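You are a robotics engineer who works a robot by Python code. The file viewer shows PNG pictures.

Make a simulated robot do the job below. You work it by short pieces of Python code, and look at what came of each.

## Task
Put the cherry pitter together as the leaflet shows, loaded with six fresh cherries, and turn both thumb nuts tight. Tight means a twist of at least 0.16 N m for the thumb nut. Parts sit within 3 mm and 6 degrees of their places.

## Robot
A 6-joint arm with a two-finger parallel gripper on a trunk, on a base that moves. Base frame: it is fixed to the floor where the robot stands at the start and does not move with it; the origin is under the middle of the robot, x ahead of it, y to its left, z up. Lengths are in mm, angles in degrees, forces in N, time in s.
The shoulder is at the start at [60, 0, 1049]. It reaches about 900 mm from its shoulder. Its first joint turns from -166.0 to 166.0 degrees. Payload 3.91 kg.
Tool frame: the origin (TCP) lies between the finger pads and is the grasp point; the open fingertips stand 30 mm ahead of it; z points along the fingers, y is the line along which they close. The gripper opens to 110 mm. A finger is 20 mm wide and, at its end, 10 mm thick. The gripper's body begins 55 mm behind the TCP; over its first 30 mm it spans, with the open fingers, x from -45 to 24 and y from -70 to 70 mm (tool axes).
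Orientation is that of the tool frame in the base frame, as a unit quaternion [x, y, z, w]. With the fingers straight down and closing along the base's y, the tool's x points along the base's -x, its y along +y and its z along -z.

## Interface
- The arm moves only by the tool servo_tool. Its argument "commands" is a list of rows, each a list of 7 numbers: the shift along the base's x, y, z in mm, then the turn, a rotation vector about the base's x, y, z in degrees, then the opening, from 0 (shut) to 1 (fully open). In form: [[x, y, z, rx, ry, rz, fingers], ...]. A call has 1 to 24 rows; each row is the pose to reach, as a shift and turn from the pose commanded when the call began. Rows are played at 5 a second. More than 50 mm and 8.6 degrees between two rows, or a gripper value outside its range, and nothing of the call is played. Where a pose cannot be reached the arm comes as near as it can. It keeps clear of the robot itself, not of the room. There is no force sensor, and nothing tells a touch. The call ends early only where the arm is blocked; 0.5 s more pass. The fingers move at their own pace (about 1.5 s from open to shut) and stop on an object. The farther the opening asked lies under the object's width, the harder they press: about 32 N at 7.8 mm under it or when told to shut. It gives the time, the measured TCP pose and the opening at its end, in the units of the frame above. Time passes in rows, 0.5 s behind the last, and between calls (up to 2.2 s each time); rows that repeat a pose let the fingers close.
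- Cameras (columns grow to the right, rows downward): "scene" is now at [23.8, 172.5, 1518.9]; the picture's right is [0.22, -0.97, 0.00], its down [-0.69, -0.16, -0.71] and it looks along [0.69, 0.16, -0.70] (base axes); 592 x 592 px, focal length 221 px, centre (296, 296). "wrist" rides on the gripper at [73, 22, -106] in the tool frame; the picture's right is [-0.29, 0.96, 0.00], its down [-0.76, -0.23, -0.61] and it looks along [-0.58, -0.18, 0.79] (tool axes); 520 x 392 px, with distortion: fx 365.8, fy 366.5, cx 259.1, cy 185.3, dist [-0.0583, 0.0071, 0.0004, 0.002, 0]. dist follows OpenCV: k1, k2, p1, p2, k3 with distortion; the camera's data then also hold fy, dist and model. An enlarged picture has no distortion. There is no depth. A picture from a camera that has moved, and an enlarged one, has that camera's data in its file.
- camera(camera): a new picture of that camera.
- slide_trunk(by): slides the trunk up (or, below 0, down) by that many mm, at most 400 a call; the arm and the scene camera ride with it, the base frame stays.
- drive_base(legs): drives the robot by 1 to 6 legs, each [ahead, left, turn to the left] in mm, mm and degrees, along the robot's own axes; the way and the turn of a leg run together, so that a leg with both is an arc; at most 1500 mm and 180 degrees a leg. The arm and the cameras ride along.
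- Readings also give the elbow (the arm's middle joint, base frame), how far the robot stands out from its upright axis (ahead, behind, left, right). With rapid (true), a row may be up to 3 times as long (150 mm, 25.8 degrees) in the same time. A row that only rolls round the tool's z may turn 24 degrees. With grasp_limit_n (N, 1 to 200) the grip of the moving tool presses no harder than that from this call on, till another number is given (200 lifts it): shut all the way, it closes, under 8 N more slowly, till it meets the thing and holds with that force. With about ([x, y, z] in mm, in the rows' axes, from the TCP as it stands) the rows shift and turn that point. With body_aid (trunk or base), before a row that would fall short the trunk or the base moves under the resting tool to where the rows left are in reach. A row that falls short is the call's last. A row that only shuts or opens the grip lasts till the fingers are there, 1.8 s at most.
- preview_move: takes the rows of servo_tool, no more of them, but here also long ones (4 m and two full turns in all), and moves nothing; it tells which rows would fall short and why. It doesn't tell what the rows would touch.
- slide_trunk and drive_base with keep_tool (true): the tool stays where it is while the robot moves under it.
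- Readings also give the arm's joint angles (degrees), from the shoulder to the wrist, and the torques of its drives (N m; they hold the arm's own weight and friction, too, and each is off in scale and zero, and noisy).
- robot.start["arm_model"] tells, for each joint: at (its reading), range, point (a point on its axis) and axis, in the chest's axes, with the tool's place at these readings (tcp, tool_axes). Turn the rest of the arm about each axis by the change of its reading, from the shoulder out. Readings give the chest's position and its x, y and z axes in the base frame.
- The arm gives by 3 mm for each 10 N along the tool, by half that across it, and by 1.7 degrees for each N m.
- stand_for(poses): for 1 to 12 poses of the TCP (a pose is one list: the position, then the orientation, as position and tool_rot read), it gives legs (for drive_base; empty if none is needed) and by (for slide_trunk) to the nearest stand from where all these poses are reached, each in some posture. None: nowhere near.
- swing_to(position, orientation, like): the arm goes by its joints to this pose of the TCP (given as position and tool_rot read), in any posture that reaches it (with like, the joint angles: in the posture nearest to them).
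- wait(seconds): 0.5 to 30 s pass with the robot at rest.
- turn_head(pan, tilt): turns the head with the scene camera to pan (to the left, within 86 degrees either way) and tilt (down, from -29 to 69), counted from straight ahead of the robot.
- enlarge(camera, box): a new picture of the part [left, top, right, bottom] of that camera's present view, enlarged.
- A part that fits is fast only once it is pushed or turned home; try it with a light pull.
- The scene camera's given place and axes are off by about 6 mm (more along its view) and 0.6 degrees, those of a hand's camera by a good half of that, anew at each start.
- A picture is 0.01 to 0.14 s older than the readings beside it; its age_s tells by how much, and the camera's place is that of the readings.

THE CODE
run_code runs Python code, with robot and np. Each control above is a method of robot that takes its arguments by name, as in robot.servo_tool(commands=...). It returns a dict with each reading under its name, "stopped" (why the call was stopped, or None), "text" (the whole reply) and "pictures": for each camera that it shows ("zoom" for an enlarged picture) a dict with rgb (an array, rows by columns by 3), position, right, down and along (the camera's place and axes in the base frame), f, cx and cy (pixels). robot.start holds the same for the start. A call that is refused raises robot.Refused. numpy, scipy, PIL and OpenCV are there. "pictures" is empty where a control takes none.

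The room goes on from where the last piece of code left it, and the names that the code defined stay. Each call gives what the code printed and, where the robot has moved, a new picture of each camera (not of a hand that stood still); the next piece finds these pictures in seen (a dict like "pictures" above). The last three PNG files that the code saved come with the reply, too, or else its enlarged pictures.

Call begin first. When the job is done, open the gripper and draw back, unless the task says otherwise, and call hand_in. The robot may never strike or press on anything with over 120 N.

Request:
begin()

```text
The code runs in /workdir/runs/start0.
t: 0.0
position: [338.1, -108.0, 1159.6]
tool_rot: [0.001, 1.0, 0.0, 0.0]
width: 109.8
joint angles: [21.1, -0.9, 0.0, 94.1, 0.0, 86.8, -21.0]
joint torques: [-0.42, -5.81, -0.89, -8.2, 0.06, 0.17, -0.03]
elbow: [27.7, 14.7, 1413.5]
trunk travel left (down, up): [-489.0, 101.0]
robot x, y, heading: [3.4, -1.2, -0.2]
stands out: [388.0, 296.0, 296.0, 296.0]
chest position: [0.3, 1.7, 1050.0]
chest axes: [[1.0, 0.0, -0.0001], [0.0, 1.0, -0.0003], [0.0001, 0.0003, 1.0]]
head pan, tilt: [12.9, 44.6]
at 0 s; pictures: scene, wrist
```

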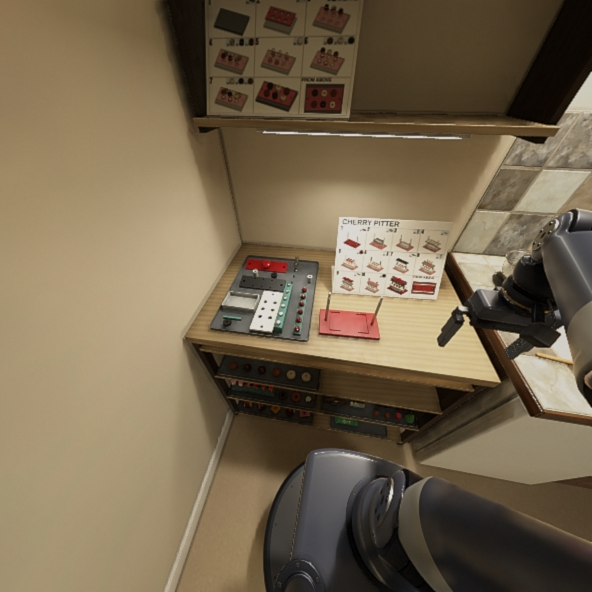

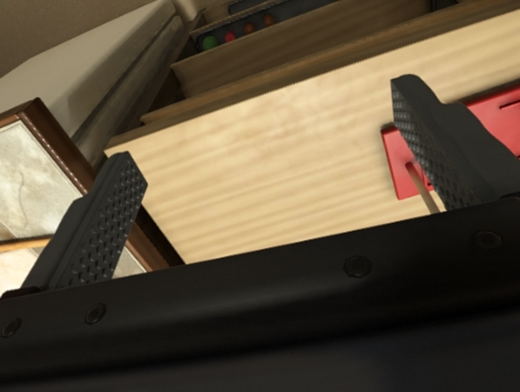

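```python
from PIL import Image
import cv2
def save(p,name):
    Image.fromarray(p['rgb'] if isinstance(p,dict) else p).save(name)
r=robot.enlarge(camera='scene',box=[325,200,460,310]); save(r['pictures']['zoom'],'a.png'); print(r['text'])
r=robot.enlarge(camera='scene',box=[200,240,330,350]); save(r['pictures']['zoom'],'b.png')
r=robot.enlarge(camera='scene',box=[195,0,375,125]); save(r['pictures']['zoom'],'c.png')
print({k:v for k,v in robot.start.items() if k not in('pictures',)})
```

```text
4.39 times; it has an f, cx and cy of its own
{'stopped': None, 'text': 't: 0.0\nposition: [338.1, -108.0, 1159.6]\ntool_rot: [0.001, 1.0, 0.0, 0.0]\nwidth: 109.8\njoint angles: [21.1, -0.9, 0.0, 94.1, 0.0, 86.8, -21.0]\njoint torques: [-0.42, -5.81, -0.89, -8.2, 0.06, 0.17, -0.03]\nelbow: [27.7, 14.7, 1413.5]\ntrunk travel left (down, up): [-489.0, 101.0]\nrobot x, y, heading: [3.4, -1.2, -0.2]\nstands out: [388.0, 296.0, 296.0, 296.0]\nchest position: [0.3, 1.7, 1050.0]\nchest axes: [[1.0, 0.0, -0.0001], [0.0, 1.0, -0.0003], [0.0001, 0.0003, 1.0]]\nhead pan, tilt: [12.9, 44.6]', 't': 0.0, 'position': [338.1, -108.0, 1159.6], 'tool_rot': [0.001, 1.0, 0.0, 0.0], 'width': 109.8, 'joint angles': [21.1, -0.9, 0.0, 94.1, 0.0, 86.8, -21.0], 'joint torques': [-0.42, -5.81, -0.89, -8.2, 0.06, 0.17, -0.03], 'elbow': [27.7, 14.7, 1413.5], 'trunk travel left (down, up)': [-489.0, 101.0], 'robot x, y, heading': [3.4, -1.2, -0.2], 'stands out': [388.0, 296.0, 296.0, 296.0], 'chest position': [0.3, 1.7, 1050.0], 'chest axes': [[1.0, 0.0, -0.0001], [0.0, 1.0, -0.0003], [0.0001, 0.0003, 1.0]], 'head pan, tilt': [12.9, 44.6], 'arm_model': {'at': [21.06, -0.91, 0.0, 94.09, 0.0, 86.82, -21.04], 'range': [[-164.0, 164.0], [-84.0, 118.0], [0.0, 0.0], [2.0, 152.0], [-164.0, 164.0], [-115.0, 115.0],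 [-172.0, 172.0]], 'point': [[59.9, -0.3, -165.5], [59.9, -0.3, 0.2], [58.3, 0.3, 109.4], [26.5, 12.4, 363.6], [125.1, -25.6, 327.7], [338.0, -107.5, 315.1], [338.0, -107.5, 245.1]], 'axis': [[0.0001, 0.0003, -1.0], [0.3593, 0.9332, 0.0003], [0.0, 0.0, 0.0], [0.3593, 0.9332, 0.0003], [0.9318, -0.3587, -0.0555], [0.3593, 0.9332, 0.0002], [0.0001, 0.0002, -1.0]], 'slides': [False, False, False, False, False, False, False], 'tcp': [338.0, -107.5, 110.1], 'tool_axes': [[-1.0, 0.0003, -0.0001], [0.0003, 1.0, 0.0002], [0.0001, 0.0002, -1.0]]}}
at 0 s; pictures: a.png, b.png, c.png
```

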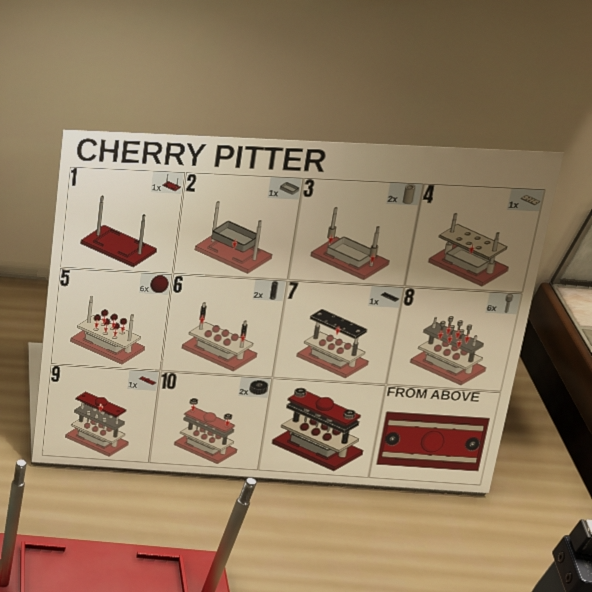

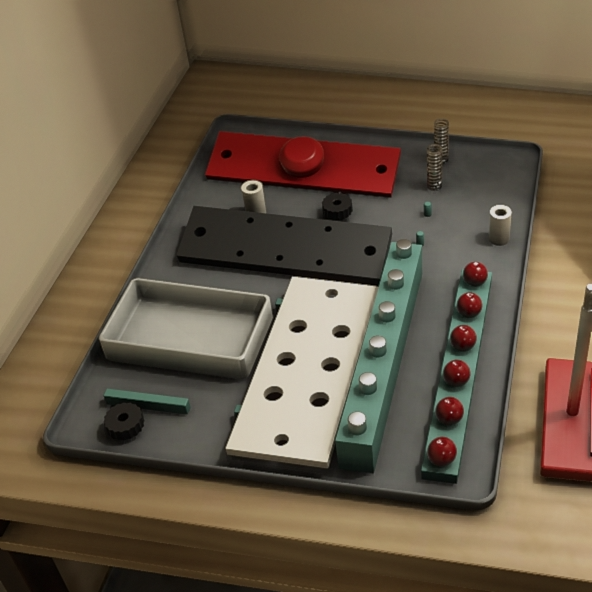

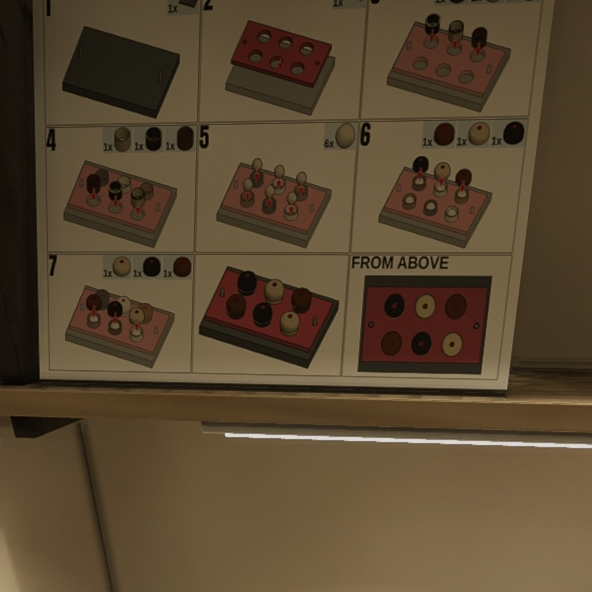

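```python
r=robot.enlarge(camera='scene',box=[335,222,395,282]); save(r['pictures']['zoom'],'a.png'); print(r['text'])
r=robot.enlarge(camera='scene',box=[390,222,450,282]); save(r['pictures']['zoom'],'b.png')
r=robot.enlarge(camera='scene',box=[360,255,440,305]); save(r['pictures']['zoom'],'c.png')
print({k:v for k,v in r['pictures']['zoom'].items() if k!='rgb'})
print({k:v for k,v in robot.start['pictures']['scene'].items() if k!='rgb'})
print({k:v for k,v in robot.start['pictures']['wrist'].items() if k!='rgb'})
```

```text
9.87 times; it has an f, cx and cy of its own
{'position': array([  23.8,  172.5, 1518.9]), 'right': array([ 2.234e-01, -9.747e-01,  3.000e-04]), 'down': array([-0.6851, -0.1572, -0.7113]), 'along': array([ 0.6934,  0.1587, -0.7029]), 'f': 1637.2, 'cx': -473.6, 'cy': 414.4, 'age_s': 0.093}
{'position': array([  23.8,  172.5, 1518.9]), 'right': array([ 2.234e-01, -9.747e-01,  3.000e-04]), 'down': array([-0.6851, -0.1572, -0.7113]), 'along': array([ 0.6934,  0.1587, -0.7029]), 'f': 221.2, 'cx': 296.0, 'cy': 296.0, 'age_s': 0.093}
{'position': array([ 265.3,  -84.2, 1264.9]), 'right': array([ 2.930e-01,  9.561e-01, -4.000e-04]), 'down': array([ 0.7589, -0.2323,  0.6085]), 'along': array([ 0.5817, -0.1787, -0.7936]), 'f': 365.8, 'cx': 259.1, 'cy': 185.3, 'fy': 366.5, 'dist': array([-0.0583,  0.0071,  0.0004,  0.002 ,  0.    ]), 'model': 'radial', 'age_s': 0.091}
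at 0 s; pictures: a.png, b.png, c.png
```

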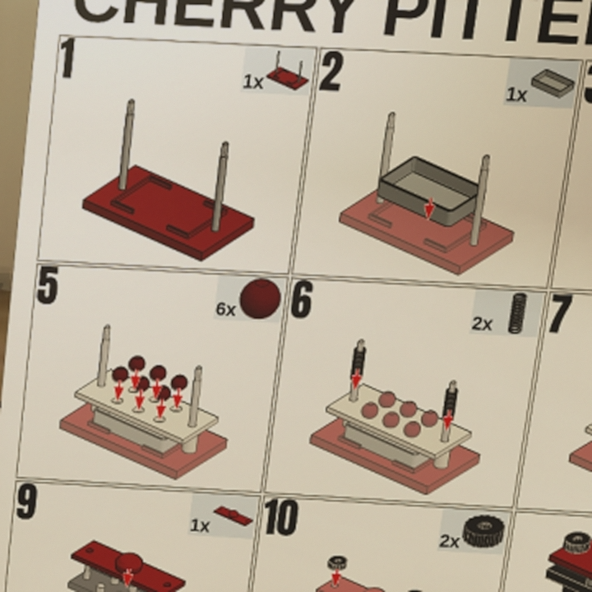

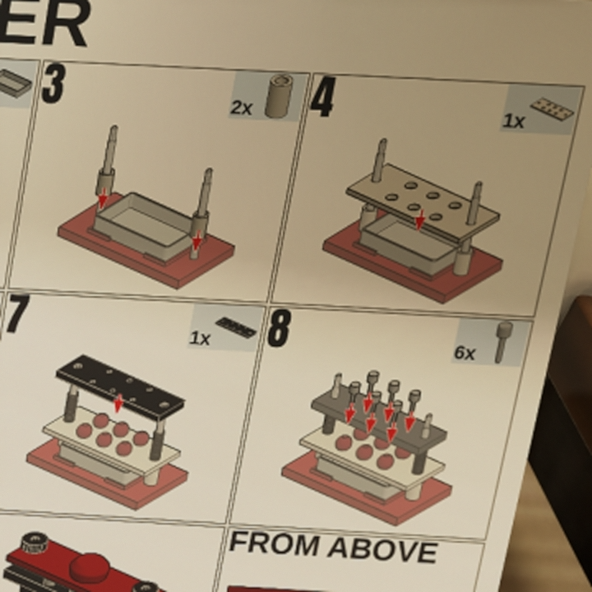

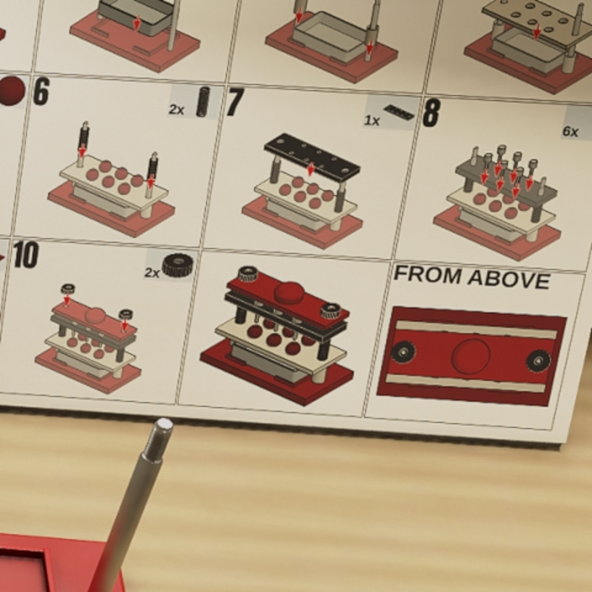

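```python
import time
from scipy.spatial.transform import Rotation as Rot
np.set_printoptions(precision=2,suppress=True)
def camR(p): 
    M=np.array([p['right'],p['down'],p['along']],float).T
    U,S,Vt=np.linalg.svd(M); return U@Vt
def Kof(p): return np.array([[p['f'],0,p['cx']],[0,p.get('fy',p['f']),p['cy']],[0,0,1.]])
def ray(p,uv):
    uv=np.array(uv,float)
    if 'dist' in p:
        n=cv2.undistortPoints(uv.reshape(1,1,2),Kof(p),np.array(p['dist']))[0,0]
    else: n=np.array([(uv[0]-p['cx'])/p['f'],(uv[1]-p['cy'])/p.get('fy',p['f'])])
    d=camR(p)@np.array([n[0],n[1],1]); return np.array(p['position'],float),d/np.linalg.norm(d)
def onz(p,uv,z):
    o,d=ray(p,uv); return o+d*(z-o[2])/d[2]
def tri(obs):
    A=np.zeros((3,3));b=np.zeros(3);rs=[ray(p,uv) for p,uv in obs]
    for o,d in rs:
        M=np.eye(3)-np.outer(d,d);A+=M;b+=M@o
    X=np.linalg.solve(A,b)
    return X,[np.linalg.norm(np.cross(X-o,d)) for o,d in rs]
def proj(p,X):
    X=np.atleast_2d(np.array(X,float)); c=(X-p['position'])@camR(p)
    if 'dist' in p:
        uv=cv2.projectPoints(c,np.zeros(3),np.zeros(3),Kof(p),np.array(p['dist']))[0][:,0]
    else: uv=np.c_[p['cx']+p['f']*c[:,0]/c[:,2],p['cy']+p.get('fy',p['f'])*c[:,1]/c[:,2]]
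    return uv
S0=robot.start['pictures']['scene'];W0=robot.start['pictures']['wrist']
print(tri([(S0,(380,339)),(W0,(383,126))]))
print(tri([(S0,(501,382)),(W0,(104,151))]))
for uv in [(184,338),(501,382),(243,243),(210,329),(308,341),(319,262),(249,255),(320,334),(380,339),(320,310),(376,313)]:
    print(uv,onz(S0,uv,880))
```

```text
(array([498.54,  -6.91, 896.01]), [np.float64(2.4239572638287563), np.float64(2.423957263828785)])
(array([ 428.18, -333.6 ,  897.97]), [np.float64(5.099572426171766), np.float64(5.099572426171832)])
(184, 338) [366.99 646.96 880.  ]
(501, 382) [ 437.51 -353.26  880.  ]
(243, 243) [988.39 688.29 880.  ]
(210, 329) [422.02 578.53 880.  ]
(308, 341) [450.54 228.16 880.  ]
(319, 262) [908.53 260.24 880.  ]
(249, 255) [888.43 614.33 880.  ]
(320, 334) [488.36 192.58 880.  ]
(380, 339) [513.79 -11.34 880.  ]
(320, 310) [599.8  209.23 880.  ]
(376, 313) [632.39  -1.18 880.  ]
at 0 s; pictures: none, as the robot has not moved
```

```python
def zoom(cam,box,name=None):
    r=robot.enlarge(camera=cam,box=[float(b) for b in box]); p=r['pictures']['zoom']
    if name: save(p,name)
    return p
A1=zoom('scene',[232,245,326,305],'a.png')
A2=zoom('scene',[208,280,302,345],'b.png')
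A3=zoom('scene',[305,275,395,350],'c.png')
print(A1['rgb'].shape,A1['f'])
```

```text
(592, 592, 3) 1393.3
at 0 s; pictures: a.png, b.png, c.png
```

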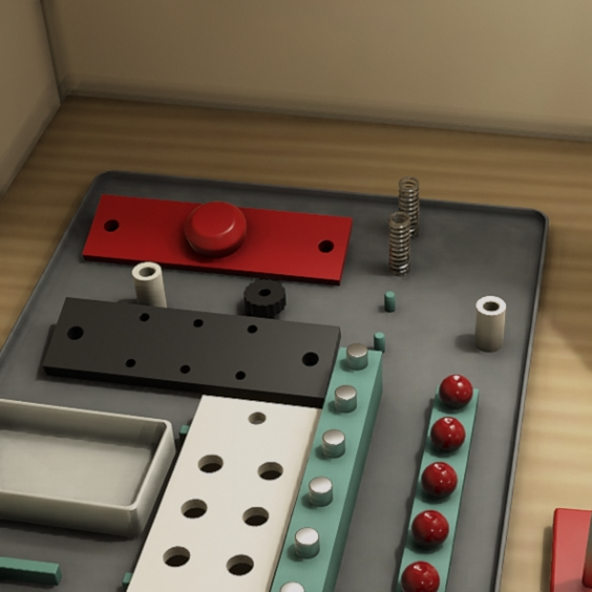

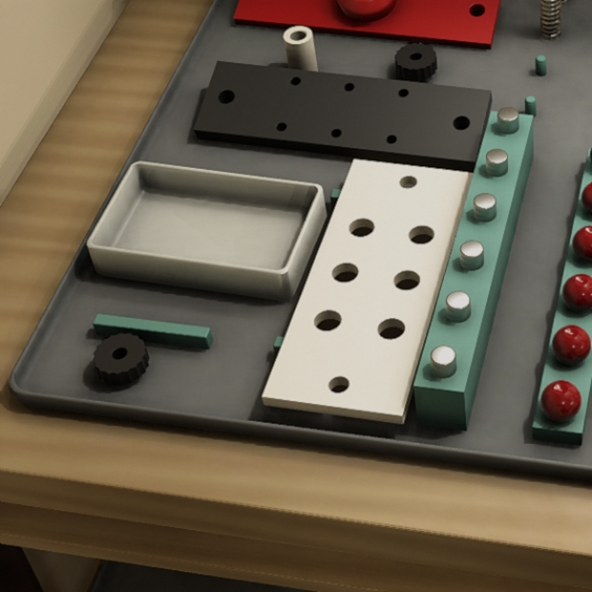

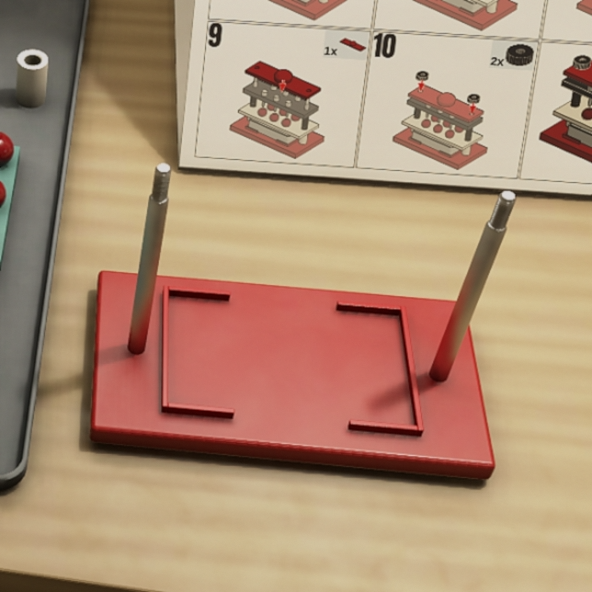

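```python
for n,p,uv,z in [('redtop knob',A1,(215,225),925),('redL',A1,(111,226),910),('redR',A1,(326,246),910),('spring1',A1,(408,232),890),('spring2',A1,(399,270),890),('spacerR',A1,(489,343),890),('spacerL',A1,(148,270),920),('nutA',A1,(265,293),905),
  ('blackL',A1,(76,333),910),('blackR',A1,(311,359),910),('box',A2,(208,222),915),('nutB',A2,(120,353),905),('whiteF',A2,(408,182),910),('whiteN',A2,(338,384),910),
  ('postL',A3,(136,349),898),('postR',A3,(439,376),898),('b1',A3,(99,271),898),('b2',A3,(91,430),898),('b3',A3,(494,465),898)]:
    print(n,onz(p,uv,z))
q=[0,1,0,0]
P=[[790,480,930]+q,[835,340,930]+q,[550,20,920]+q,[550,20,1100]+q,[460,500,920]+q,[460,300,920]+q]
print(robot.stand_for(poses=P))
```

```text
redtop knob [780.3  482.99 925.  ]
redL [781.29 564.31 910.  ]
redR [793.26 405.35 910.  ]
spring1 [848.89 357.64 890.  ]
spring2 [802.8 353.9 890. ]
spacerR [738.32 275.74 890.  ]
spacerL [726.84 514.27 920.  ]
nutA [738.34 434.56 905.  ]
blackL [663.86 543.15 910.  ]
blackR [673.89 383.17 910.  ]
box [547.77 506.74 915.  ]
nutB [449.67 519.91 905.  ]
whiteF [612.75 401.24 910.  ]
whiteN [452.86 391.68 910.  ]
postL [537.9  180.85 898.  ]
postR [555.8   19.92 898.  ]
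b1 [590.16 209.   898.  ]
b2 [479.07 196.61 898.  ]
b3 [503.43  -6.57 898.  ]
{'stopped': None, 'text': 'legs: None\nby: None', 'legs': None, 'by': None, 'pictures': {}}
at 0 s; pictures: scene, wrist
```

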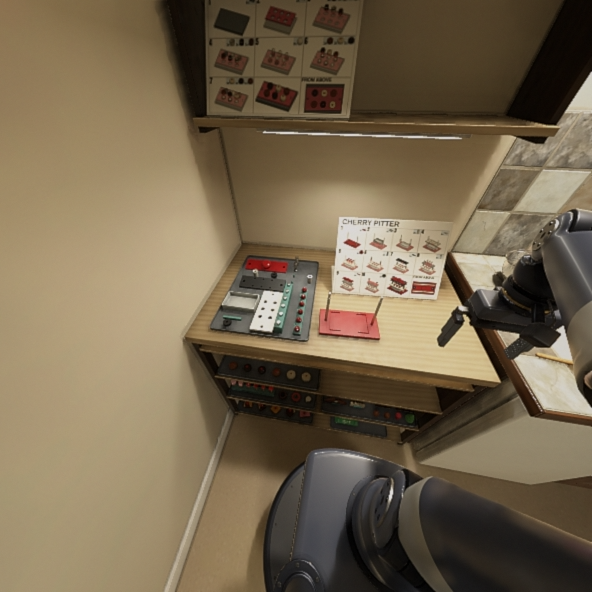

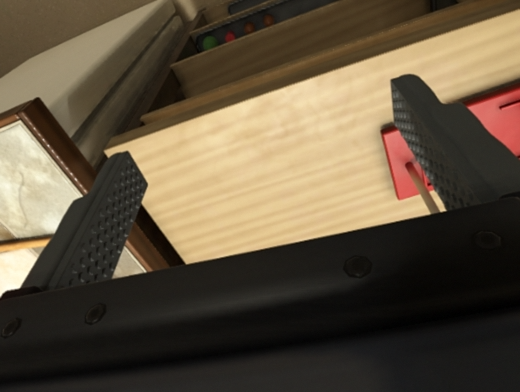

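```python
for uv in [(235,413),(400,445),(170,580),(200,500),(415,462)]:
    print(uv,onz(S0,uv,0))
for uv in [(184,338),(501,382),(243,243),(450,253)]:
    print(uv,onz(S0,uv,888))
for P in ([[780,483,930]+q,[550,20,920]+q],[[849,358,930]+q,[550,20,920]+q],[[780,483,930]+q,[550,20,920]+q,[460,500,920]+q,[460,300,920]+q]):
    print(robot.stand_for(poses=P)['text'])
zoom('scene',[170,320,440,480],'a.png');zoom('scene',[150,0,600,260],'b.png')
```

```text
(235, 413) [402.97 657.14   0.  ]
(400, 445) [ 456.81 -348.61    0.  ]
(170, 580) [-270.77  653.72    0.  ]
(200, 500) [-15.75 660.62   0.  ]
(415, 462) [ 391.61 -421.61    0.  ]
(184, 338) [362.69 641.02 888.  ]
(501, 382) [ 432.33 -346.68  888.  ]
(243, 243) [976.31 681.83 888.  ]
(450, 253) [1121.55 -374.49  888.  ]
legs: None
by: None
legs: None
by: None
legs: None
by: None
Traceback (most recent call last):
  File "code6", line 8, in <module>
    zoom('scene',[170,320,440,480],'a.png');zoom('scene',[150,0,600,260],'b.png')
                                            ~~~~^^^^^^^^^^^^^^^^^^^^^^^^^^^^^^^^^
  File "code4", line 3, in zoom
    r=robot.enlarge(camera=cam,box=[float(b) for b in box]); p=r['pictures']['zoom']
Refused: 600.0 is not a number from 0 to 592
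at 0 s; pictures: scene, wrist, a.png
```

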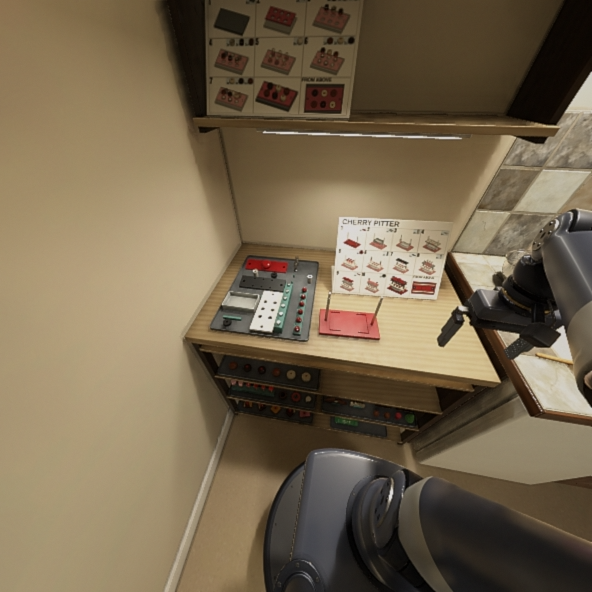

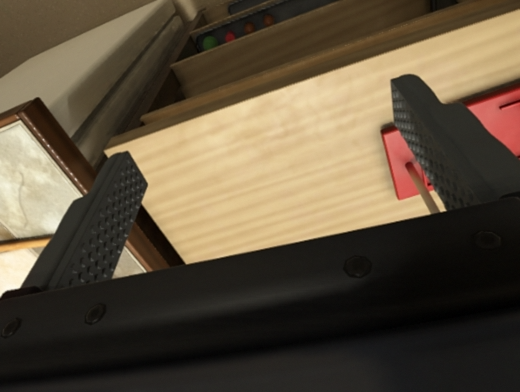

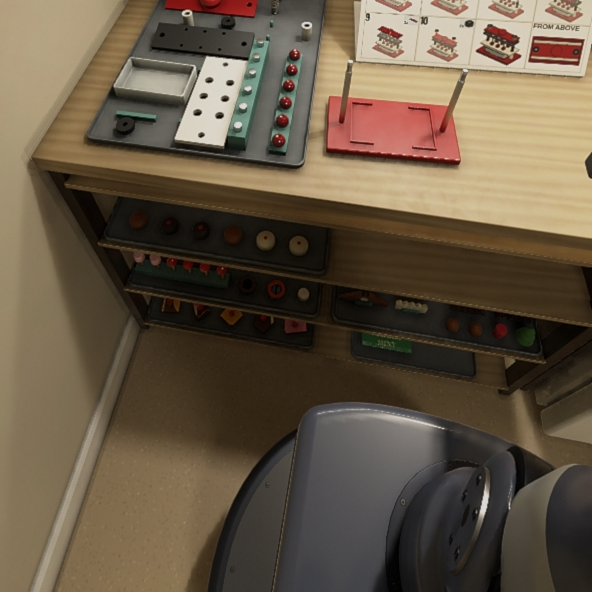

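```python
def Q(yaw=0,tilt=0):
    # tool down, closing along base y at yaw 0; tilt>0: fingers lean toward tool -x (away from camera side)
    return Rot.from_euler('z',yaw,degrees=True)*Rot.from_euler('y',-tilt,degrees=True)*Rot.from_quat([0,1,0,0])
for P in ([550,20,920],[780,483,930],[849,358,930],[730,514,920],[670,460,920],[450,520,900]):
    for t in (0,20,35):
        print(P,t,robot.stand_for(poses=[P+list(Q(0,t).as_quat())])['text'].replace('\n',' '))
o,d=ray(S0,(197,128)); print(o+d*(650-o[1])/d[1])
o,d=ray(S0,(558,132)); print(o+d*(-340-o[1])/d[1])
print(Q(0,20).as_matrix())
```

```text
[550, 20, 920] 0 legs: [] by: 0.0
[550, 20, 920] 20 legs: [] by: 0.0
[550, 20, 920] 35 legs: [] by: 0.0
[780, 483, 930] 0 legs: None by: None
[780, 483, 930] 20 legs: [[75.0, 300.0, 0.0]] by: 0.0
[780, 483, 930] 35 legs: [[75.0, 300.0, 0.0]] by: 0.0
[849, 358, 930] 0 legs: None by: None
[849, 358, 930] 20 legs: [[75.0, 300.0, 0.0]] by: 0.0
[849, 358, 930] 35 legs: [[75.0, 300.0, 0.0]] by: 0.0
[730, 514, 920] 0 legs: [[75.0, 300.0, 0.0]] by: 0.0
[730, 514, 920] 20 legs: [[75.0, 300.0, 0.0]] by: 0.0
[730, 514, 920] 35 legs: [[75.0, 225.0, 0.0]] by: 0.0
[670, 460, 920] 0 legs: [[75.0, 300.0, 0.0]] by: 0.0
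[670, 460, 920] 20 legs: [[75.0, 150.0, 0.0]] by: 0.0
[670, 460, 920] 35 legs: [[75.0, 150.0, 0.0]] by: 0.0
[450, 520, 900] 0 legs: [[75.0, 75.0, 0.0]] by: 0.0
[450, 520, 900] 20 legs: [[0.0, 75.0, 0.0]] by: 0.0
[450, 520, 900] 35 legs: [[75.0, 0.0, 0.0]] by: 0.0
[ 768.24  650.   1410.09]
[ 878.24 -340.   1416.79]
[[-0.94  0.    0.34]
 [ 0.    1.    0.  ]
 [-0.34  0.   -0.94]]
at 0 s; pictures: scene, wrist
```

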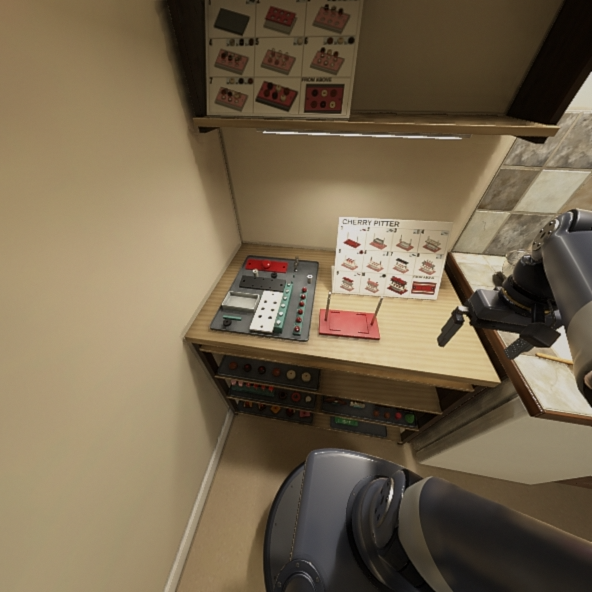

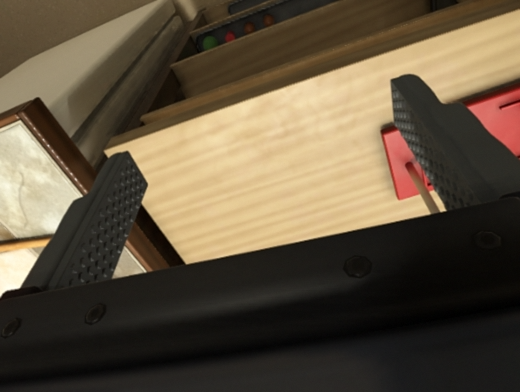

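```python
r=robot.drive_base(legs=[[0,300,0],[72,0,0]]); print(r['text'])
r=robot.turn_head(pan=0,tilt=50); print(r['text'])
```

```text
t: 3.0
position: [409.3, 193.1, 1159.0]
tool_rot: [0.001, 1.0, 0.0, 0.0]
width: 109.8
joint angles: [21.1, -0.9, 0.0, 94.1, 0.0, 86.8, -21.0]
joint torques: [-0.45, -5.47, -0.61, -8.28, 0.07, 0.19, -0.01]
elbow: [96.9, 310.8, 1412.4]
trunk travel left (down, up): [-489.0, 101.0]
robot x, y, heading: [74.2, 296.2, 0.1]
stands out: [388.0, 296.0, 296.0, 296.0]
chest position: [72.1, 300.1, 1048.8]
chest axes: [[1.0, 0.0003, -0.0002], [-0.0003, 1.0, -0.0003], [0.0002, 0.0003, 1.0]]
head pan, tilt: [12.9, 44.6]
t: 4.1
position: [409.2, 193.2, 1159.1]
tool_rot: [0.001, 1.0, 0.0, 0.0]
width: 109.8
joint angles: [21.1, -0.9, 0.0, 94.1, 0.0, 86.8, -21.0]
joint torques: [0.1, -5.55, -0.73, -8.34, 0.09, 0.22, 0.01]
elbow: [96.9, 310.8, 1412.4]
trunk travel left (down, up): [-489.0, 101.0]
robot x, y, heading: [74.3, 296.2, 0.1]
stands out: [388.0, 296.0, 296.0, 296.0]
chest position: [72.1, 300.1, 1048.8]
chest axes: [[1.0, 0.0004, -0.0001], [-0.0004, 1.0, -0.0003], [0.0001, 0.0003, 1.0]]
head pan, tilt: [0.0, 49.9]
at 4 s; pictures: scene, wrist
```

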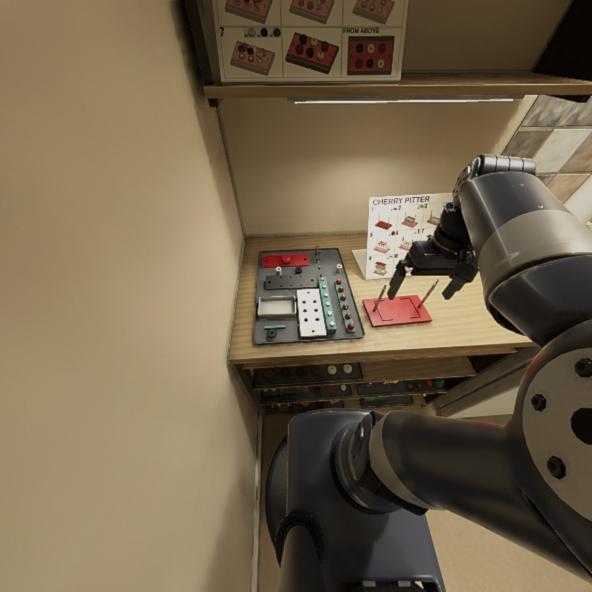

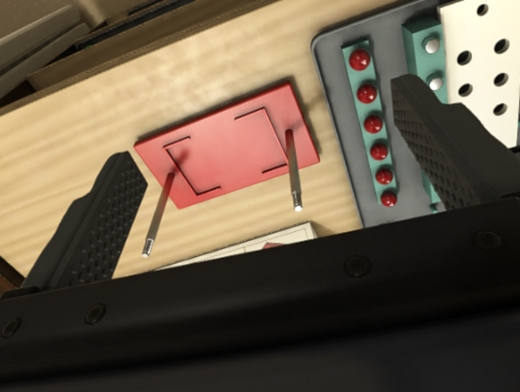

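```python
ST={}
def upd(r):
    ST['p']=np.array(r['position'],float); ST['R']=Rot.from_quat(r['tool_rot']); ST['w']=r['width']; ST['r']=r
    ST['j']=r['joint angles']
    if r.get('stopped'): print('STOPPED:',r['stopped'])
    return r
upd(r); ST['g']=1.0
def rows_to(dp,dR,g,v=30,w=7,n=None,ease=True):
    rv=dR.as_rotvec(degrees=True)
    if n is None: n=int(max(1,np.ceil(np.linalg.norm(dp)/v),np.ceil(np.linalg.norm(rv)/w)))
    return [list(map(float,list(dp*k/n)+list(rv*k/n)+[g])) for k in range(1,n+1)]
def rel(dp=(0,0,0),dR=None,g=None,v=30,w=7,hold=0,**kw):
    dp=np.array(dp,float); dR=dR if dR is not None else Rot.identity()
    if g is None: g=ST['g']
    ST['g']=g
    rv=dR.as_rotvec(degrees=True)
    n=int(max(1,np.ceil(np.linalg.norm(dp)/v-1e-9),np.ceil(np.linalg.norm(rv)/w-1e-9)))
    m=int(np.ceil((n+hold)/24)); 
    for i in range(m):
        rows=rows_to(dp/m,Rot.from_rotvec(rv/m,degrees=True),g,n=int(np.ceil(n/m)))
        if i==m-1: rows=(rows+[rows[-1]]*hold)[:24]
        r=upd(robot.servo_tool(commands=rows,**kw))
        if r['stopped']: print(r['text']); break
    return r
def err(p,R): return np.array(p,float)-ST['p'],(R*ST['R'].inv())
def go(p,R=None,g=None,v=30,w=7,fix=1,tol=0.25,**kw):
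    if R is None: R=ST['R']
    dp,dR=err(p,R); r=rel(dp,dR,g,v,w,**kw)
    for i in range(fix):
        if r['stopped']: break
        dp,dR=err(p,R)
        if np.linalg.norm(dp)<tol and np.degrees(dR.magnitude())<0.2: break
        if np.linalg.norm(dp)>6: print('far off',dp); print(r['text']); break
        r=rel(dp,dR,g)
    return r
def st():
    e=(ST['R']*Rot.from_quat([0,1,0,0]).inv()).as_euler('ZYX',degrees=True)
    print('p',ST['p'],'yaw,tilt,roll',np.array([e[0],-e[1],e[2]]),'w',ST['w'],'j',ST['j'],'t',ST['r']['t'],'trunk',ST['r']['trunk travel left (down, up)'])
def pic(cam='wrist',name=None):
    p=robot.camera(camera=cam)['pictures'][cam]; p['tp']=ST['p'].copy(); p['tR']=ST['R']; p['cam']=cam
    if name: save(p,name)
    return p
def zoom(cam,box,name=None):
    W,H=(592,592) if cam=='scene' else (520,392)
    b=[float(x) for x in box]; 
    dx=max(0,-b[0])-max(0,b[2]-W); dy=max(0,-b[1])-max(0,b[3]-H)
    b=[max(0,b[0]+dx),max(0,b[1]+dy),min(W,b[2]+dx),min(H,b[3]+dy)]
    p=robot.enlarge(camera=cam,box=b)['pictures']['zoom']; p['tp']=ST['p'].copy(); p['tR']=ST['R']; p['cam']=cam
    if name: save(p,name)
    return p
B1=zoom('scene',[250,243,360,353],'a.png')
B2=zoom('scene',[355,260,445,350],'b.png')
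t0=time.time()
r=go([430,400,1100],Q(0,0)); st(); print(r['text'],time.time()-t0, r['pictures'].keys())
```

```text
p [ 430.9  400.1 1099.4] yaw,tilt,roll [-0.11  0.   -0.11] w 109.8 j [-18.5, 3.9, 0.0, 99.9, 0.0, 76.2, 18.5] t 7.2 trunk [-489.0, 101.0]
t: 7.2
position: [430.9, 400.1, 1099.4]
tool_rot: [0.001, 1.0, -0.001, 0.0]
width: 109.8
joint angles: [-18.5, 3.9, 0.0, 99.9, 0.0, 76.2, 18.5]
joint torques: [-0.27, -6.52, -0.62, -7.85, 0.05, 0.19, -0.01]
elbow: [128.7, 296.3, 1415.8]
joints allow a turn about the tool's z of: [150.0, -190.0]
trunk travel left (down, up): [-489.0, 101.0]
robot x, y, heading: [74.3, 296.2, 0.1]
stands out: [407.0, 296.0, 296.0, 296.0]
chest position: [72.1, 300.4, 1048.8]
chest axes: [[1.0, 0.0004, -0.0002], [-0.0004, 1.0, -0.0006], [0.0002, 0.0006, 1.0]]
head pan, tilt: [0.0, 49.9] 2.0516772270202637 dict_keys([])
at 7 s; pictures: scene, wrist, a.png, b.png
```

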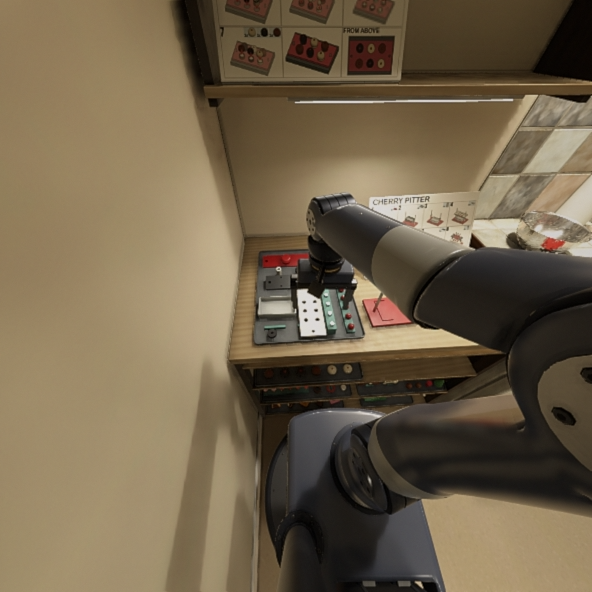

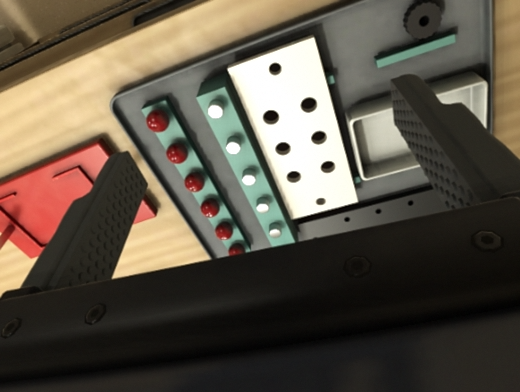

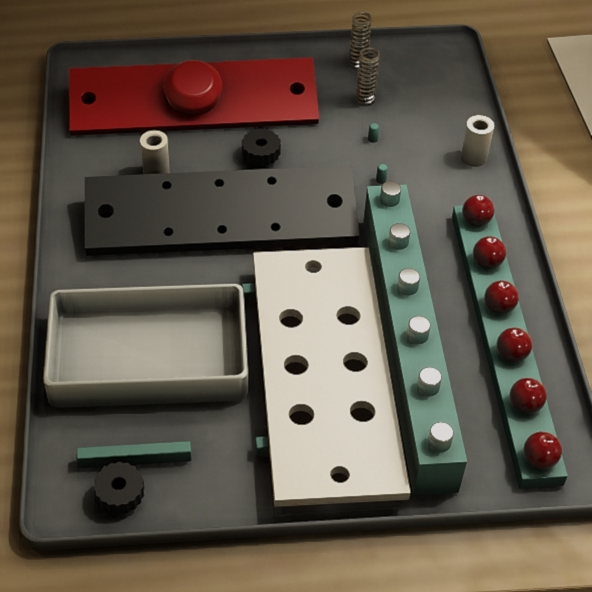

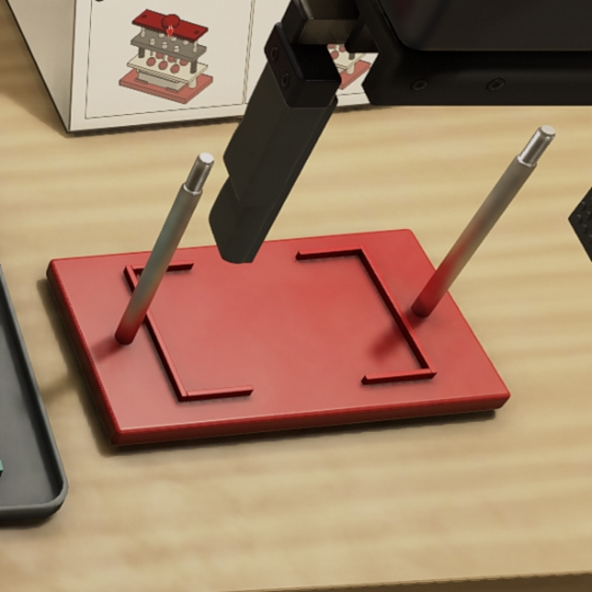

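```python
Wp=pic('wrist')
print({k:v for k,v in Wp.items() if k!='rgb'})
# nominal camera in tool
Rc=camR(Wp); 
RT0=ST['R'].as_matrix()
Rtc=RT0.T@Rc; ptc=RT0.T@(Wp['position']-ST['p'])
print(np.round(Rtc,4).tolist(),ptc)
Rc0=camR(W0); RT00=Rot.from_quat(robot.start['tool_rot']).as_matrix(); print(np.round(RT00.T@Rc0,4).tolist(),RT00.T@(W0['position']-np.array(robot.start['position'])))
def viewpose(X,R,d,uv=(265,120)):
    n=np.array([(uv[0]-259.1)/365.8,(uv[1]-185.3)/366.5,1]); n/=np.linalg.norm(n)
    return np.array(X,float)-R.apply(ptc+d*Rtc@n)
print(tri([(Wp,(275,68)),(B1,(340,474)),(A2,(338,384))]))
print(tri([(Wp,(320,201)),(B1,(313,266)),(A2,(408,182))]))
z=zoom('wrist',[200,30,390,220],'a.png'); print(z['rgb'].shape,{k:v for k,v in z.items() if k!='rgb'})
Xc=[530,396,905]
for yaw,tilt,d in [(0,0,260),(60,0,260),(-60,0,260),(120,0,260),(-120,0,260),(0,-20,260),(0,15,300),(90,-20,250),(-90,-20,250),(170,0,260)]:
    print(yaw,tilt,viewpose(Xc,Q(yaw,tilt),d))
```

```text
{'position': array([ 356.1,  422.8, 1205.1]), 'right': array([ 0.29,  0.96, -0.  ]), 'down': array([ 0.76, -0.23,  0.61]), 'along': array([ 0.58, -0.18, -0.79]), 'f': 365.8, 'cx': 259.1, 'cy': 185.3, 'fy': 366.5, 'dist': array([-0.06,  0.01,  0.  ,  0.  ,  0.  ]), 'model': 'radial', 'age_s': 0.085, 'tp': array([ 430.9,  400.1, 1099.4]), 'tR': Rotation.from_matrix(array([[-1.,  0., -0.],
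                            [ 0.,  1., -0.],
                            [-0., -0., -1.]])), 'cam': 'wrist'}
[[-0.2886, -0.7602, -0.582], [0.9574, -0.2298, -0.1746], [-0.001, -0.6077, 0.7942]] [  74.85   22.34 -105.75]
[[-0.2911, -0.7593, -0.582], [0.9567, -0.2308, -0.1775], [0.0004, -0.6085, 0.7936]] [  72.85   23.65 -105.3 ]
(array([468.28, 399.91, 887.72]), [np.float64(3.1247632471022597), np.float64(2.893607112304415), np.float64(0.3365543233008517)])
(array([631.87, 409.3 , 888.85]), [np.float64(2.941663821685485), np.float64(2.03592155791869), np.float64(1.0247634213770322)])
(392, 520, 3) {'position': array([ 356.1,  422.8, 1205.1]), 'right': array([ 0.29,  0.96, -0.  ]), 'down': array([ 0.76, -0.23,  0.61]), 'along': array([ 0.58, -0.18, -0.79]), 'f': 744.4, 'cx': 185.8, 'cy': 320.7, 'age_s': 0.085, 'tp': array([ 430.9,  400.1, 1099.4]), 'tR': Rotation.from_matrix(array([[-1.,  0., -0.],
                            [ 0.,  1., -0.],
                            [-0., -0., -1.]])), 'cam': 'wrist'}
0 0 [ 489.35  403.92 1030.22]
60 0 [ 502.82  364.76 1030.22]
-60 0 [ 516.54  435.16 1030.22]
120 0 [ 543.46  356.84 1030.22]
-120 0 [ 557.18  427.24 1030.22]
0 -20 [ 534.63  403.92 1036.57]
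0 15 [ 431.97  408.58 1045.16]
90 -20 [ 523.24  401.77 1026.71]
-90 -20 [ 536.76  390.23 1026.71]
170 0 [ 568.65  381.14 1030.22]
at 7 s; pictures: a.png
```

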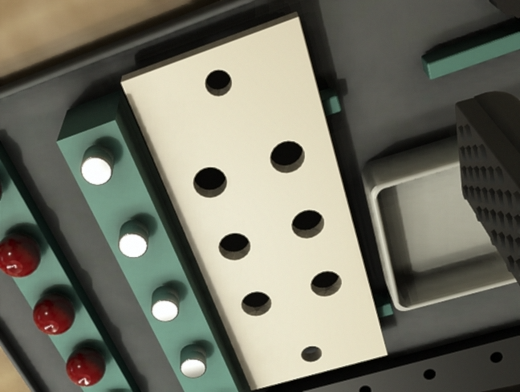

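```python
LOG=[]
ST['cp']=ST['p'].copy(); ST['cR']=Q(0,0)
def rel(dp=(0,0,0),dR=None,g=None,v=30,w=7,hold=0,**kw):
    dp=np.array(dp,float); dR=dR if dR is not None else Rot.identity()
    if g is None: g=ST['g']
    ST['g']=g
    rv=dR.as_rotvec(degrees=True)
    n=int(max(1,np.ceil(np.linalg.norm(dp)/v-1e-9),np.ceil(np.linalg.norm(rv)/w-1e-9)))
    m=int(np.ceil((n+hold)/24)); 
    for i in range(m):
        Ri=Rot.from_rotvec(rv/m,degrees=True)
        rows=rows_to(dp/m,Ri,g,n=int(np.ceil(n/m)))
        if i==m-1: rows=(rows+[rows[-1]]*hold)[:24]
        r=upd(robot.servo_tool(commands=rows,**kw))
        ST['cp']=ST['cp']+dp/m; ST['cR']=Ri*ST['cR']
        e=ST['p']-ST['cp']
        if r['stopped'] or np.linalg.norm(e)>8:
            print('OFF',e,r['text']); ST['cp']=ST['p'].copy(); ST['cR']=ST['R']; r['bad']=True; break
        LOG.append((ST['cp'].copy(),ST['cR'],e,(ST['R']*ST['cR'].inv()).as_rotvec(degrees=True)))
    return r
def go(p,R=None,g=None,v=30,w=7,**kw):
    if R is None: R=ST['cR']
    return rel(np.array(p,float)-ST['cp'],R*ST['cR'].inv(),g,v,w,**kw)
def tag(p,cam):
    p['tp']=ST['p'].copy(); p['tR']=ST['R']; p['cp']=ST['cp'].copy(); p['cR']=ST['cR']; p['cam']=cam; p['j']=ST['j']; p['w']=ST['w']; return p
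def pic(cam='wrist',name=None):
    p=tag(robot.camera(camera=cam)['pictures'][cam],cam)
    if name: save(p,name)
    return p
def zoom(cam,box,name=None):
    W,H=(592,592) if cam=='scene' else (520,392)
    b=[float(x) for x in box]; 
    dx=max(0,-b[0])-max(0,b[2]-W); dy=max(0,-b[1])-max(0,b[3]-H)
    b=[max(0,b[0]+dx),max(0,b[1]+dy),min(W,b[2]+dx),min(H,b[3]+dy)]
    p=tag(robot.enlarge(camera=cam,box=b)['pictures']['zoom'],cam)
    if name: save(p,name)
    return p
def ypr(R):
    e=(R*Rot.from_quat([0,1,0,0]).inv()).as_euler('ZYX',degrees=True); return np.array([e[0],-e[1],e[2]])
def st():
    print('cmd',ST['cp'],ypr(ST['cR']),'| meas-cmd',ST['p']-ST['cp'],(ST['R']*ST['cR'].inv()).as_rotvec(degrees=True),'w',ST['w'],'j',ST['j'],'t',ST['r']['t'],'trunk',ST['r']['trunk travel left (down, up)'][1])
Xc=np.array([550,404,888.]); HN=np.array([468,400,888.]);HF=np.array([631,409,888.])
CAL=[]
def calview(yaw,tilt,d,uv=(265,115)):
    R=Q(yaw,tilt); p=viewpose(Xc,R,d,uv); assert p[2]>1020,p
    r=go(p,R,hold=1); st()
    f=pic('wrist'); c=proj(f,[HN,HF]); lo=c.min(0)-22; hi=c.max(0)+22
    z=zoom('wrist',[lo[0],lo[1],hi[0],hi[1]]); CAL.append((f,z))
for v in [(0,0,280),(-45,0,280),(-90,0,280),(-90,-20,300),(-45,-20,330),(0,-20,280),(0,15,300),(45,0,280),(90,0,280),(90,-20,300),(130,0,290),(45,-15,350)]:
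    calview(*v)
def montage(ims,cols,name,scale=1):
    ims=[cv2.resize(i['rgb'] if isinstance(i,dict) else i,None,fx=scale,fy=scale,interpolation=cv2.INTER_AREA) for i in ims]
    h=max(i.shape[0] for i in ims);w=max(i.shape[1] for i in ims)
    rows=int(np.ceil(len(ims)/cols)); M=np.zeros((rows*h,cols*w,3),np.uint8)
    for k,i in enumerate(ims): M[k//cols*h:k//cols*h+i.shape[0],k%cols*w:k%cols*w+i.shape[1]]=i
    save(M,name)
montage([z for f,z in CAL],4,'a.png',0.6)
```

```text
cmd [ 503.62  413.31 1032.66] [ 0. -0.  0.] | meas-cmd [-1.02 -1.31  0.54] [-0.11  0.11 -0.11] w 109.8 j [-16.8, 19.3, 0.0, 94.7, 0.0, 66.0, 16.8] t 8.7 trunk 101.0
cmd [ 523.79  443.37 1032.66] [-45.  -0.   0.] | meas-cmd [-1.69 -0.57  0.84] [-0.26 -0.02  0.08] w 109.8 j [-20.0, 23.3, 0.0, 89.2, -0.1, 67.5, 65.1] t 10.6 trunk 101.0
cmd [ 559.31  450.38 1032.66] [-90.  -0.   0.] | meas-cmd [-0.21 -0.98  1.54] [-0.08  0.08  0.32] w 109.8 j [-19.2, 28.5, 0.0, 81.8, 0.0, 69.9, 108.9] t 13.1 trunk 101.0
cmd [ 561.57  400.12 1059.57] [-90. -20.   0.] | meas-cmd [-0.97 -1.22  2.13] [-0.13 -0.23  0.37] w 109.8 j [-3.9, 24.1, 0.0, 85.3, 21.2, 70.4, 86.3] t 14.2 trunk 101.0
cmd [ 561.18  413.98 1089.22] [-45. -20.  -0.] | meas-cmd [-0.48 -0.68  0.98] [-0.13 -0.27  0.23] w 109.8 j [-7.6, 30.2, 0.0, 71.0, 15.6, 91.0, 51.0] t 15.9 trunk 101.0
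cmd [ 555.9   413.31 1039.8 ] [  0. -20.   0.] | meas-cmd [-0.8   0.29  0.1 ] [0.17 0.15 0.32] w 109.8 j [-12.8, 36.5, 0.0, 70.4, 4.5, 92.7, 12.0] t 17.6 trunk 101.0
cmd [ 454.77  415.57 1030.77] [ 0. 15. -0.] | meas-cmd [-2.77 -0.97  2.13] [-0.14 -0.4   0.21] w 109.8 j [-23.3, 6.0, 0.0, 112.0, -8.2, 48.2, 27.9] t 19.2 trunk 101.0
cmd [ 510.63  377.79 1032.66] [45. -0.  0.] | meas-cmd [-1.23 -2.09  1.54] [0.06 0.15 0.39] w 109.8 j [-11.3, 19.0, 0.0, 95.0, 0.2, 66.1, -34.2] t 21.1 trunk 101.0
cmd [ 540.69  357.62 1032.66] [90. -0.  0.] | meas-cmd [-1.39  0.08  1.04] [0.08 0.24 0.49] w 109.8 j [-7.9, 22.7, 0.0, 89.9, 0.1, 67.5, -82.6] t 22.8 trunk 101.0
cmd [ 538.43  407.88 1059.57] [ 90. -20.   0.] | meas-cmd [-2.53 -1.48  1.33] [-0.28 -0.05  0.17] w 109.8 j [-23.7, 25.9, 0.0, 82.7, -18.8, 80.2, -61.6] t 23.8 trunk 101.0
cmd [ 574.6   358.45 1041.61] [130.  -0.   0.] | meas-cmd [-1.1  -1.95  1.59] [ 0.21 -0.1   0.1 ] w 109.8 j [-7.2, 26.7, 0.0, 82.5, 0.2, 70.6, -123.0] t 25.7 trunk 101.0
cmd [ 523.38  401.73 1108.05] [ 45. -15.   0.] | meas-cmd [-1.88 -1.43  0.95] [ 0.13 -0.02  0.05] w 109.8 j [-17.9, 24.4, 0.0, 75.2, -6.7, 93.8, -26.7] t 28.8 trunk 101.0
at 29 s; pictures: scene, wrist, a.png
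```

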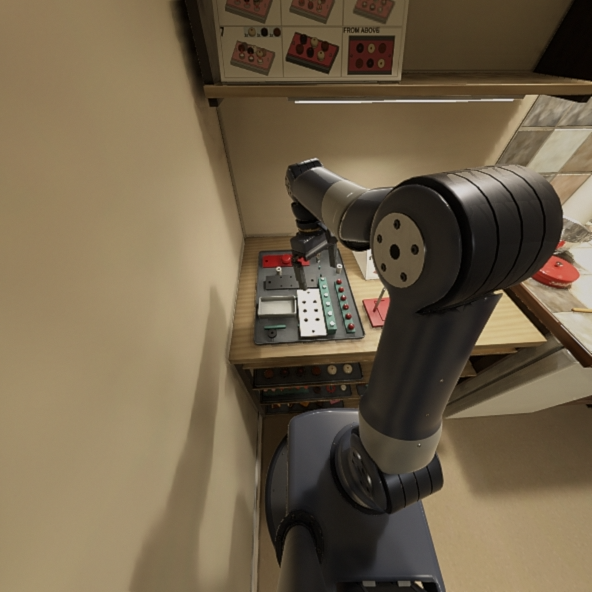

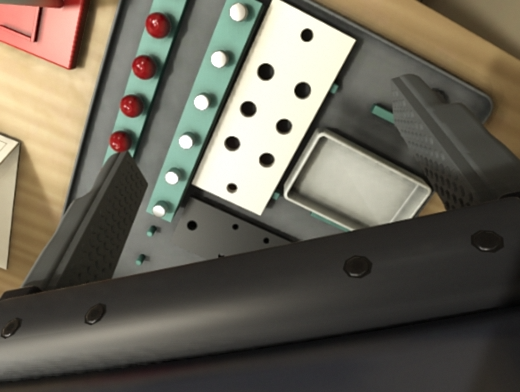

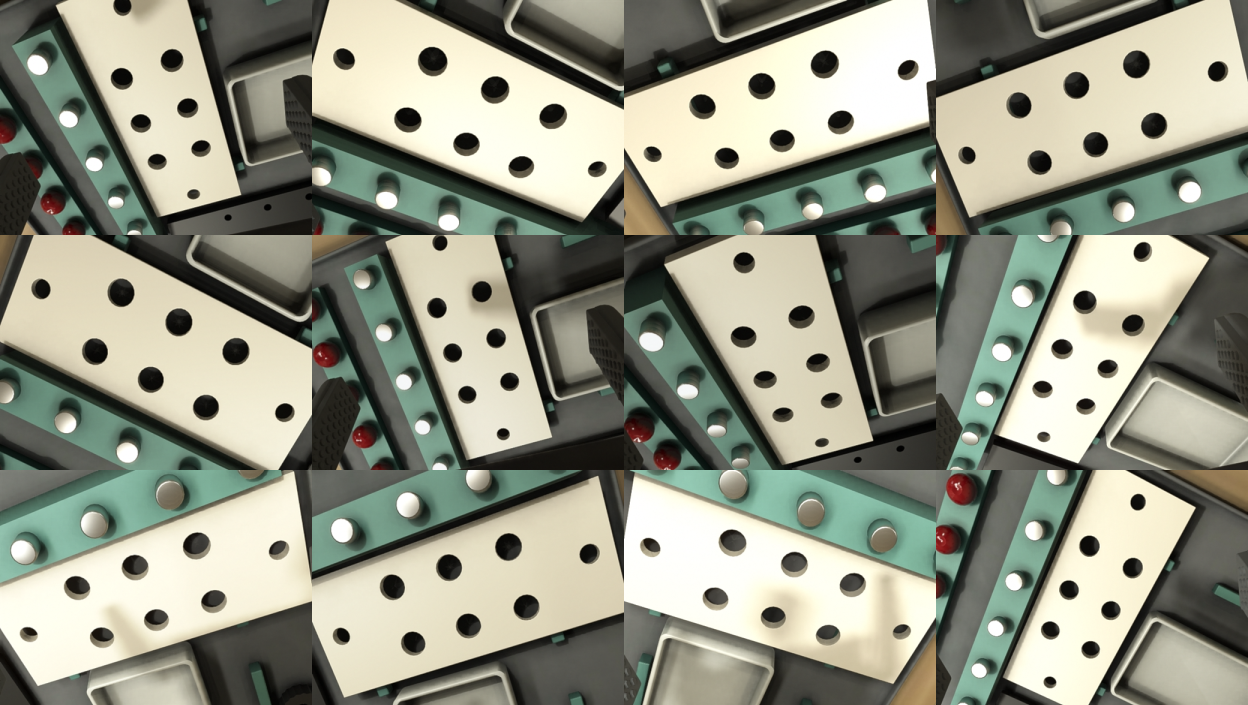

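```python
from scipy import ndimage as ndi
from scipy.optimize import least_squares
def ortho(p,x0,x1,y0,y1,z,s=4):
    # picture rows: x from x1 down to x0 ; cols: y from y1 down to y0  (as seen from above, robot at bottom)
    xs=x1-(np.arange(int((x1-x0)*s))+.5)/s; ys=y1-(np.arange(int((y1-y0)*s))+.5)/s
    X,Y=np.meshgrid(xs,ys,indexing='ij'); P=np.stack([X,Y,np.full_like(X,z)],-1).reshape(-1,3)
    uv=proj(p,P).reshape(len(xs),len(ys),2).astype(np.float32)-PIXOFF
    return cv2.remap(p['rgb'],uv[...,0],uv[...,1],cv2.INTER_CUBIC),(lambda c,r:np.array([x1-(r+.5)/s,y1-(c+.5)/s,z]))
PIXOFF=0.0
def samp(p,uv,gray=True):
    im=p['rgb'].astype(np.float32)
    if gray: im=im.mean(2)
    uv=np.asarray(uv)-PIXOFF
    return ndi.map_coordinates(im,[uv[...,1],uv[...,0]],order=1,mode='nearest')
def fitcirc(xy,r=None):
    c=xy.mean(0); r0=np.linalg.norm(xy-c,axis=1).mean()
    if r is None:
        s=least_squares(lambda v:np.linalg.norm(xy-v[:2],axis=1)-v[2],[*c,r0],loss='cauchy',f_scale=0.15); return s.x[:2],s.x[2],np.median(np.abs(s.fun))
    s=least_squares(lambda v:np.linalg.norm(xy-v[:2],axis=1)-r,c,loss='cauchy',f_scale=0.15); return s.x,r,np.median(np.abs(s.fun))
def whiteholes(p,z=888):
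    im,f=ortho(p,440,660,350,460,z,4); g=im.astype(float).mean(2)
    bg=ndi.grey_closing(g,size=(75,75)); m=(g<0.8*bg)&(bg>150)
    lab,n=ndi.label(m); out=[]
    for k in range(1,n+1):
        a=(lab==k); A=a.sum()/16
        if not 55<A<170: continue
        rr,cc=np.nonzero(a); r0=np.sqrt(A/np.pi)
        if np.max(np.hypot(rr-rr.mean(),cc-cc.mean()))/4>r0*1.25: continue
        c=f(cc.mean(),rr.mean())
        th=np.linspace(0,2*np.pi,60,endpoint=False); rs=np.arange(r0-1.5,r0+2.0,0.05)
        P=c+np.stack([np.outer(np.cos(th),rs),np.outer(np.sin(th),rs),np.zeros((60,len(rs)))],-1)
        uv=proj(p,P.reshape(-1,3)).reshape(60,len(rs),2)
        if uv.min()<1 or uv[...,0].max()>518 or uv[...,1].max()>390: continue
        I=samp(p,uv); G=ndi.gaussian_filter1d(I,3,axis=1,order=1)
        # outermost strong rise
        pts=[]
        for i in range(60):
            pk=[j for j in range(1,len(rs)-1) if G[i,j]>=G[i,j-1] and G[i,j]>G[i,j+1] and G[i,j]>0.35*G[i].max()]
            if pk: pts.append(P[i,pk[-1],:2])
        cc_,r_,e=fitcirc(np.array(pts)); out.append((np.r_[cc_,z],r_,e))
    return out
DET=[whiteholes(z) for f,z in CAL]
for d in DET: print(len(d),[ (np.round(c[:2],1).tolist(),round(r,2)) for c,r,e in d][:8])
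```

```text
1 [([631.2, 410.1], np.float64(5.62))]
2 [([630.8, 412.1], np.float64(5.73)), ([468.4, 402.7], np.float64(5.74))]
2 [([631.3, 412.7], np.float64(5.7)), ([469.5, 403.6], np.float64(5.69))]
2 [([631.2, 411.7], np.float64(5.7)), ([469.2, 402.6], np.float64(5.68))]
2 [([633.4, 412.6], np.float64(5.72)), ([471.2, 403.0], np.float64(5.7))]
1 [([632.6, 411.5], np.float64(5.63))]
2 [([630.3, 411.2], np.float64(5.63)), ([468.6, 401.7], np.float64(5.74))]
2 [([632.8, 411.0], np.float64(5.6)), ([471.0, 402.3], np.float64(5.68))]
2 [([632.8, 412.3], np.float64(5.68)), ([471.0, 401.6], np.float64(5.71))]
2 [([633.2, 412.5], np.float64(5.68)), ([471.5, 403.8], np.float64(5.69))]
2 [([632.5, 410.9], np.float64(5.66)), ([470.4, 402.1], np.float64(5.72))]
2 [([632.7, 411.7], np.float64(5.64)), ([470.6, 402.5], np.float64(5.55))]
at 29 s; pictures: none, as the robot has not moved
```

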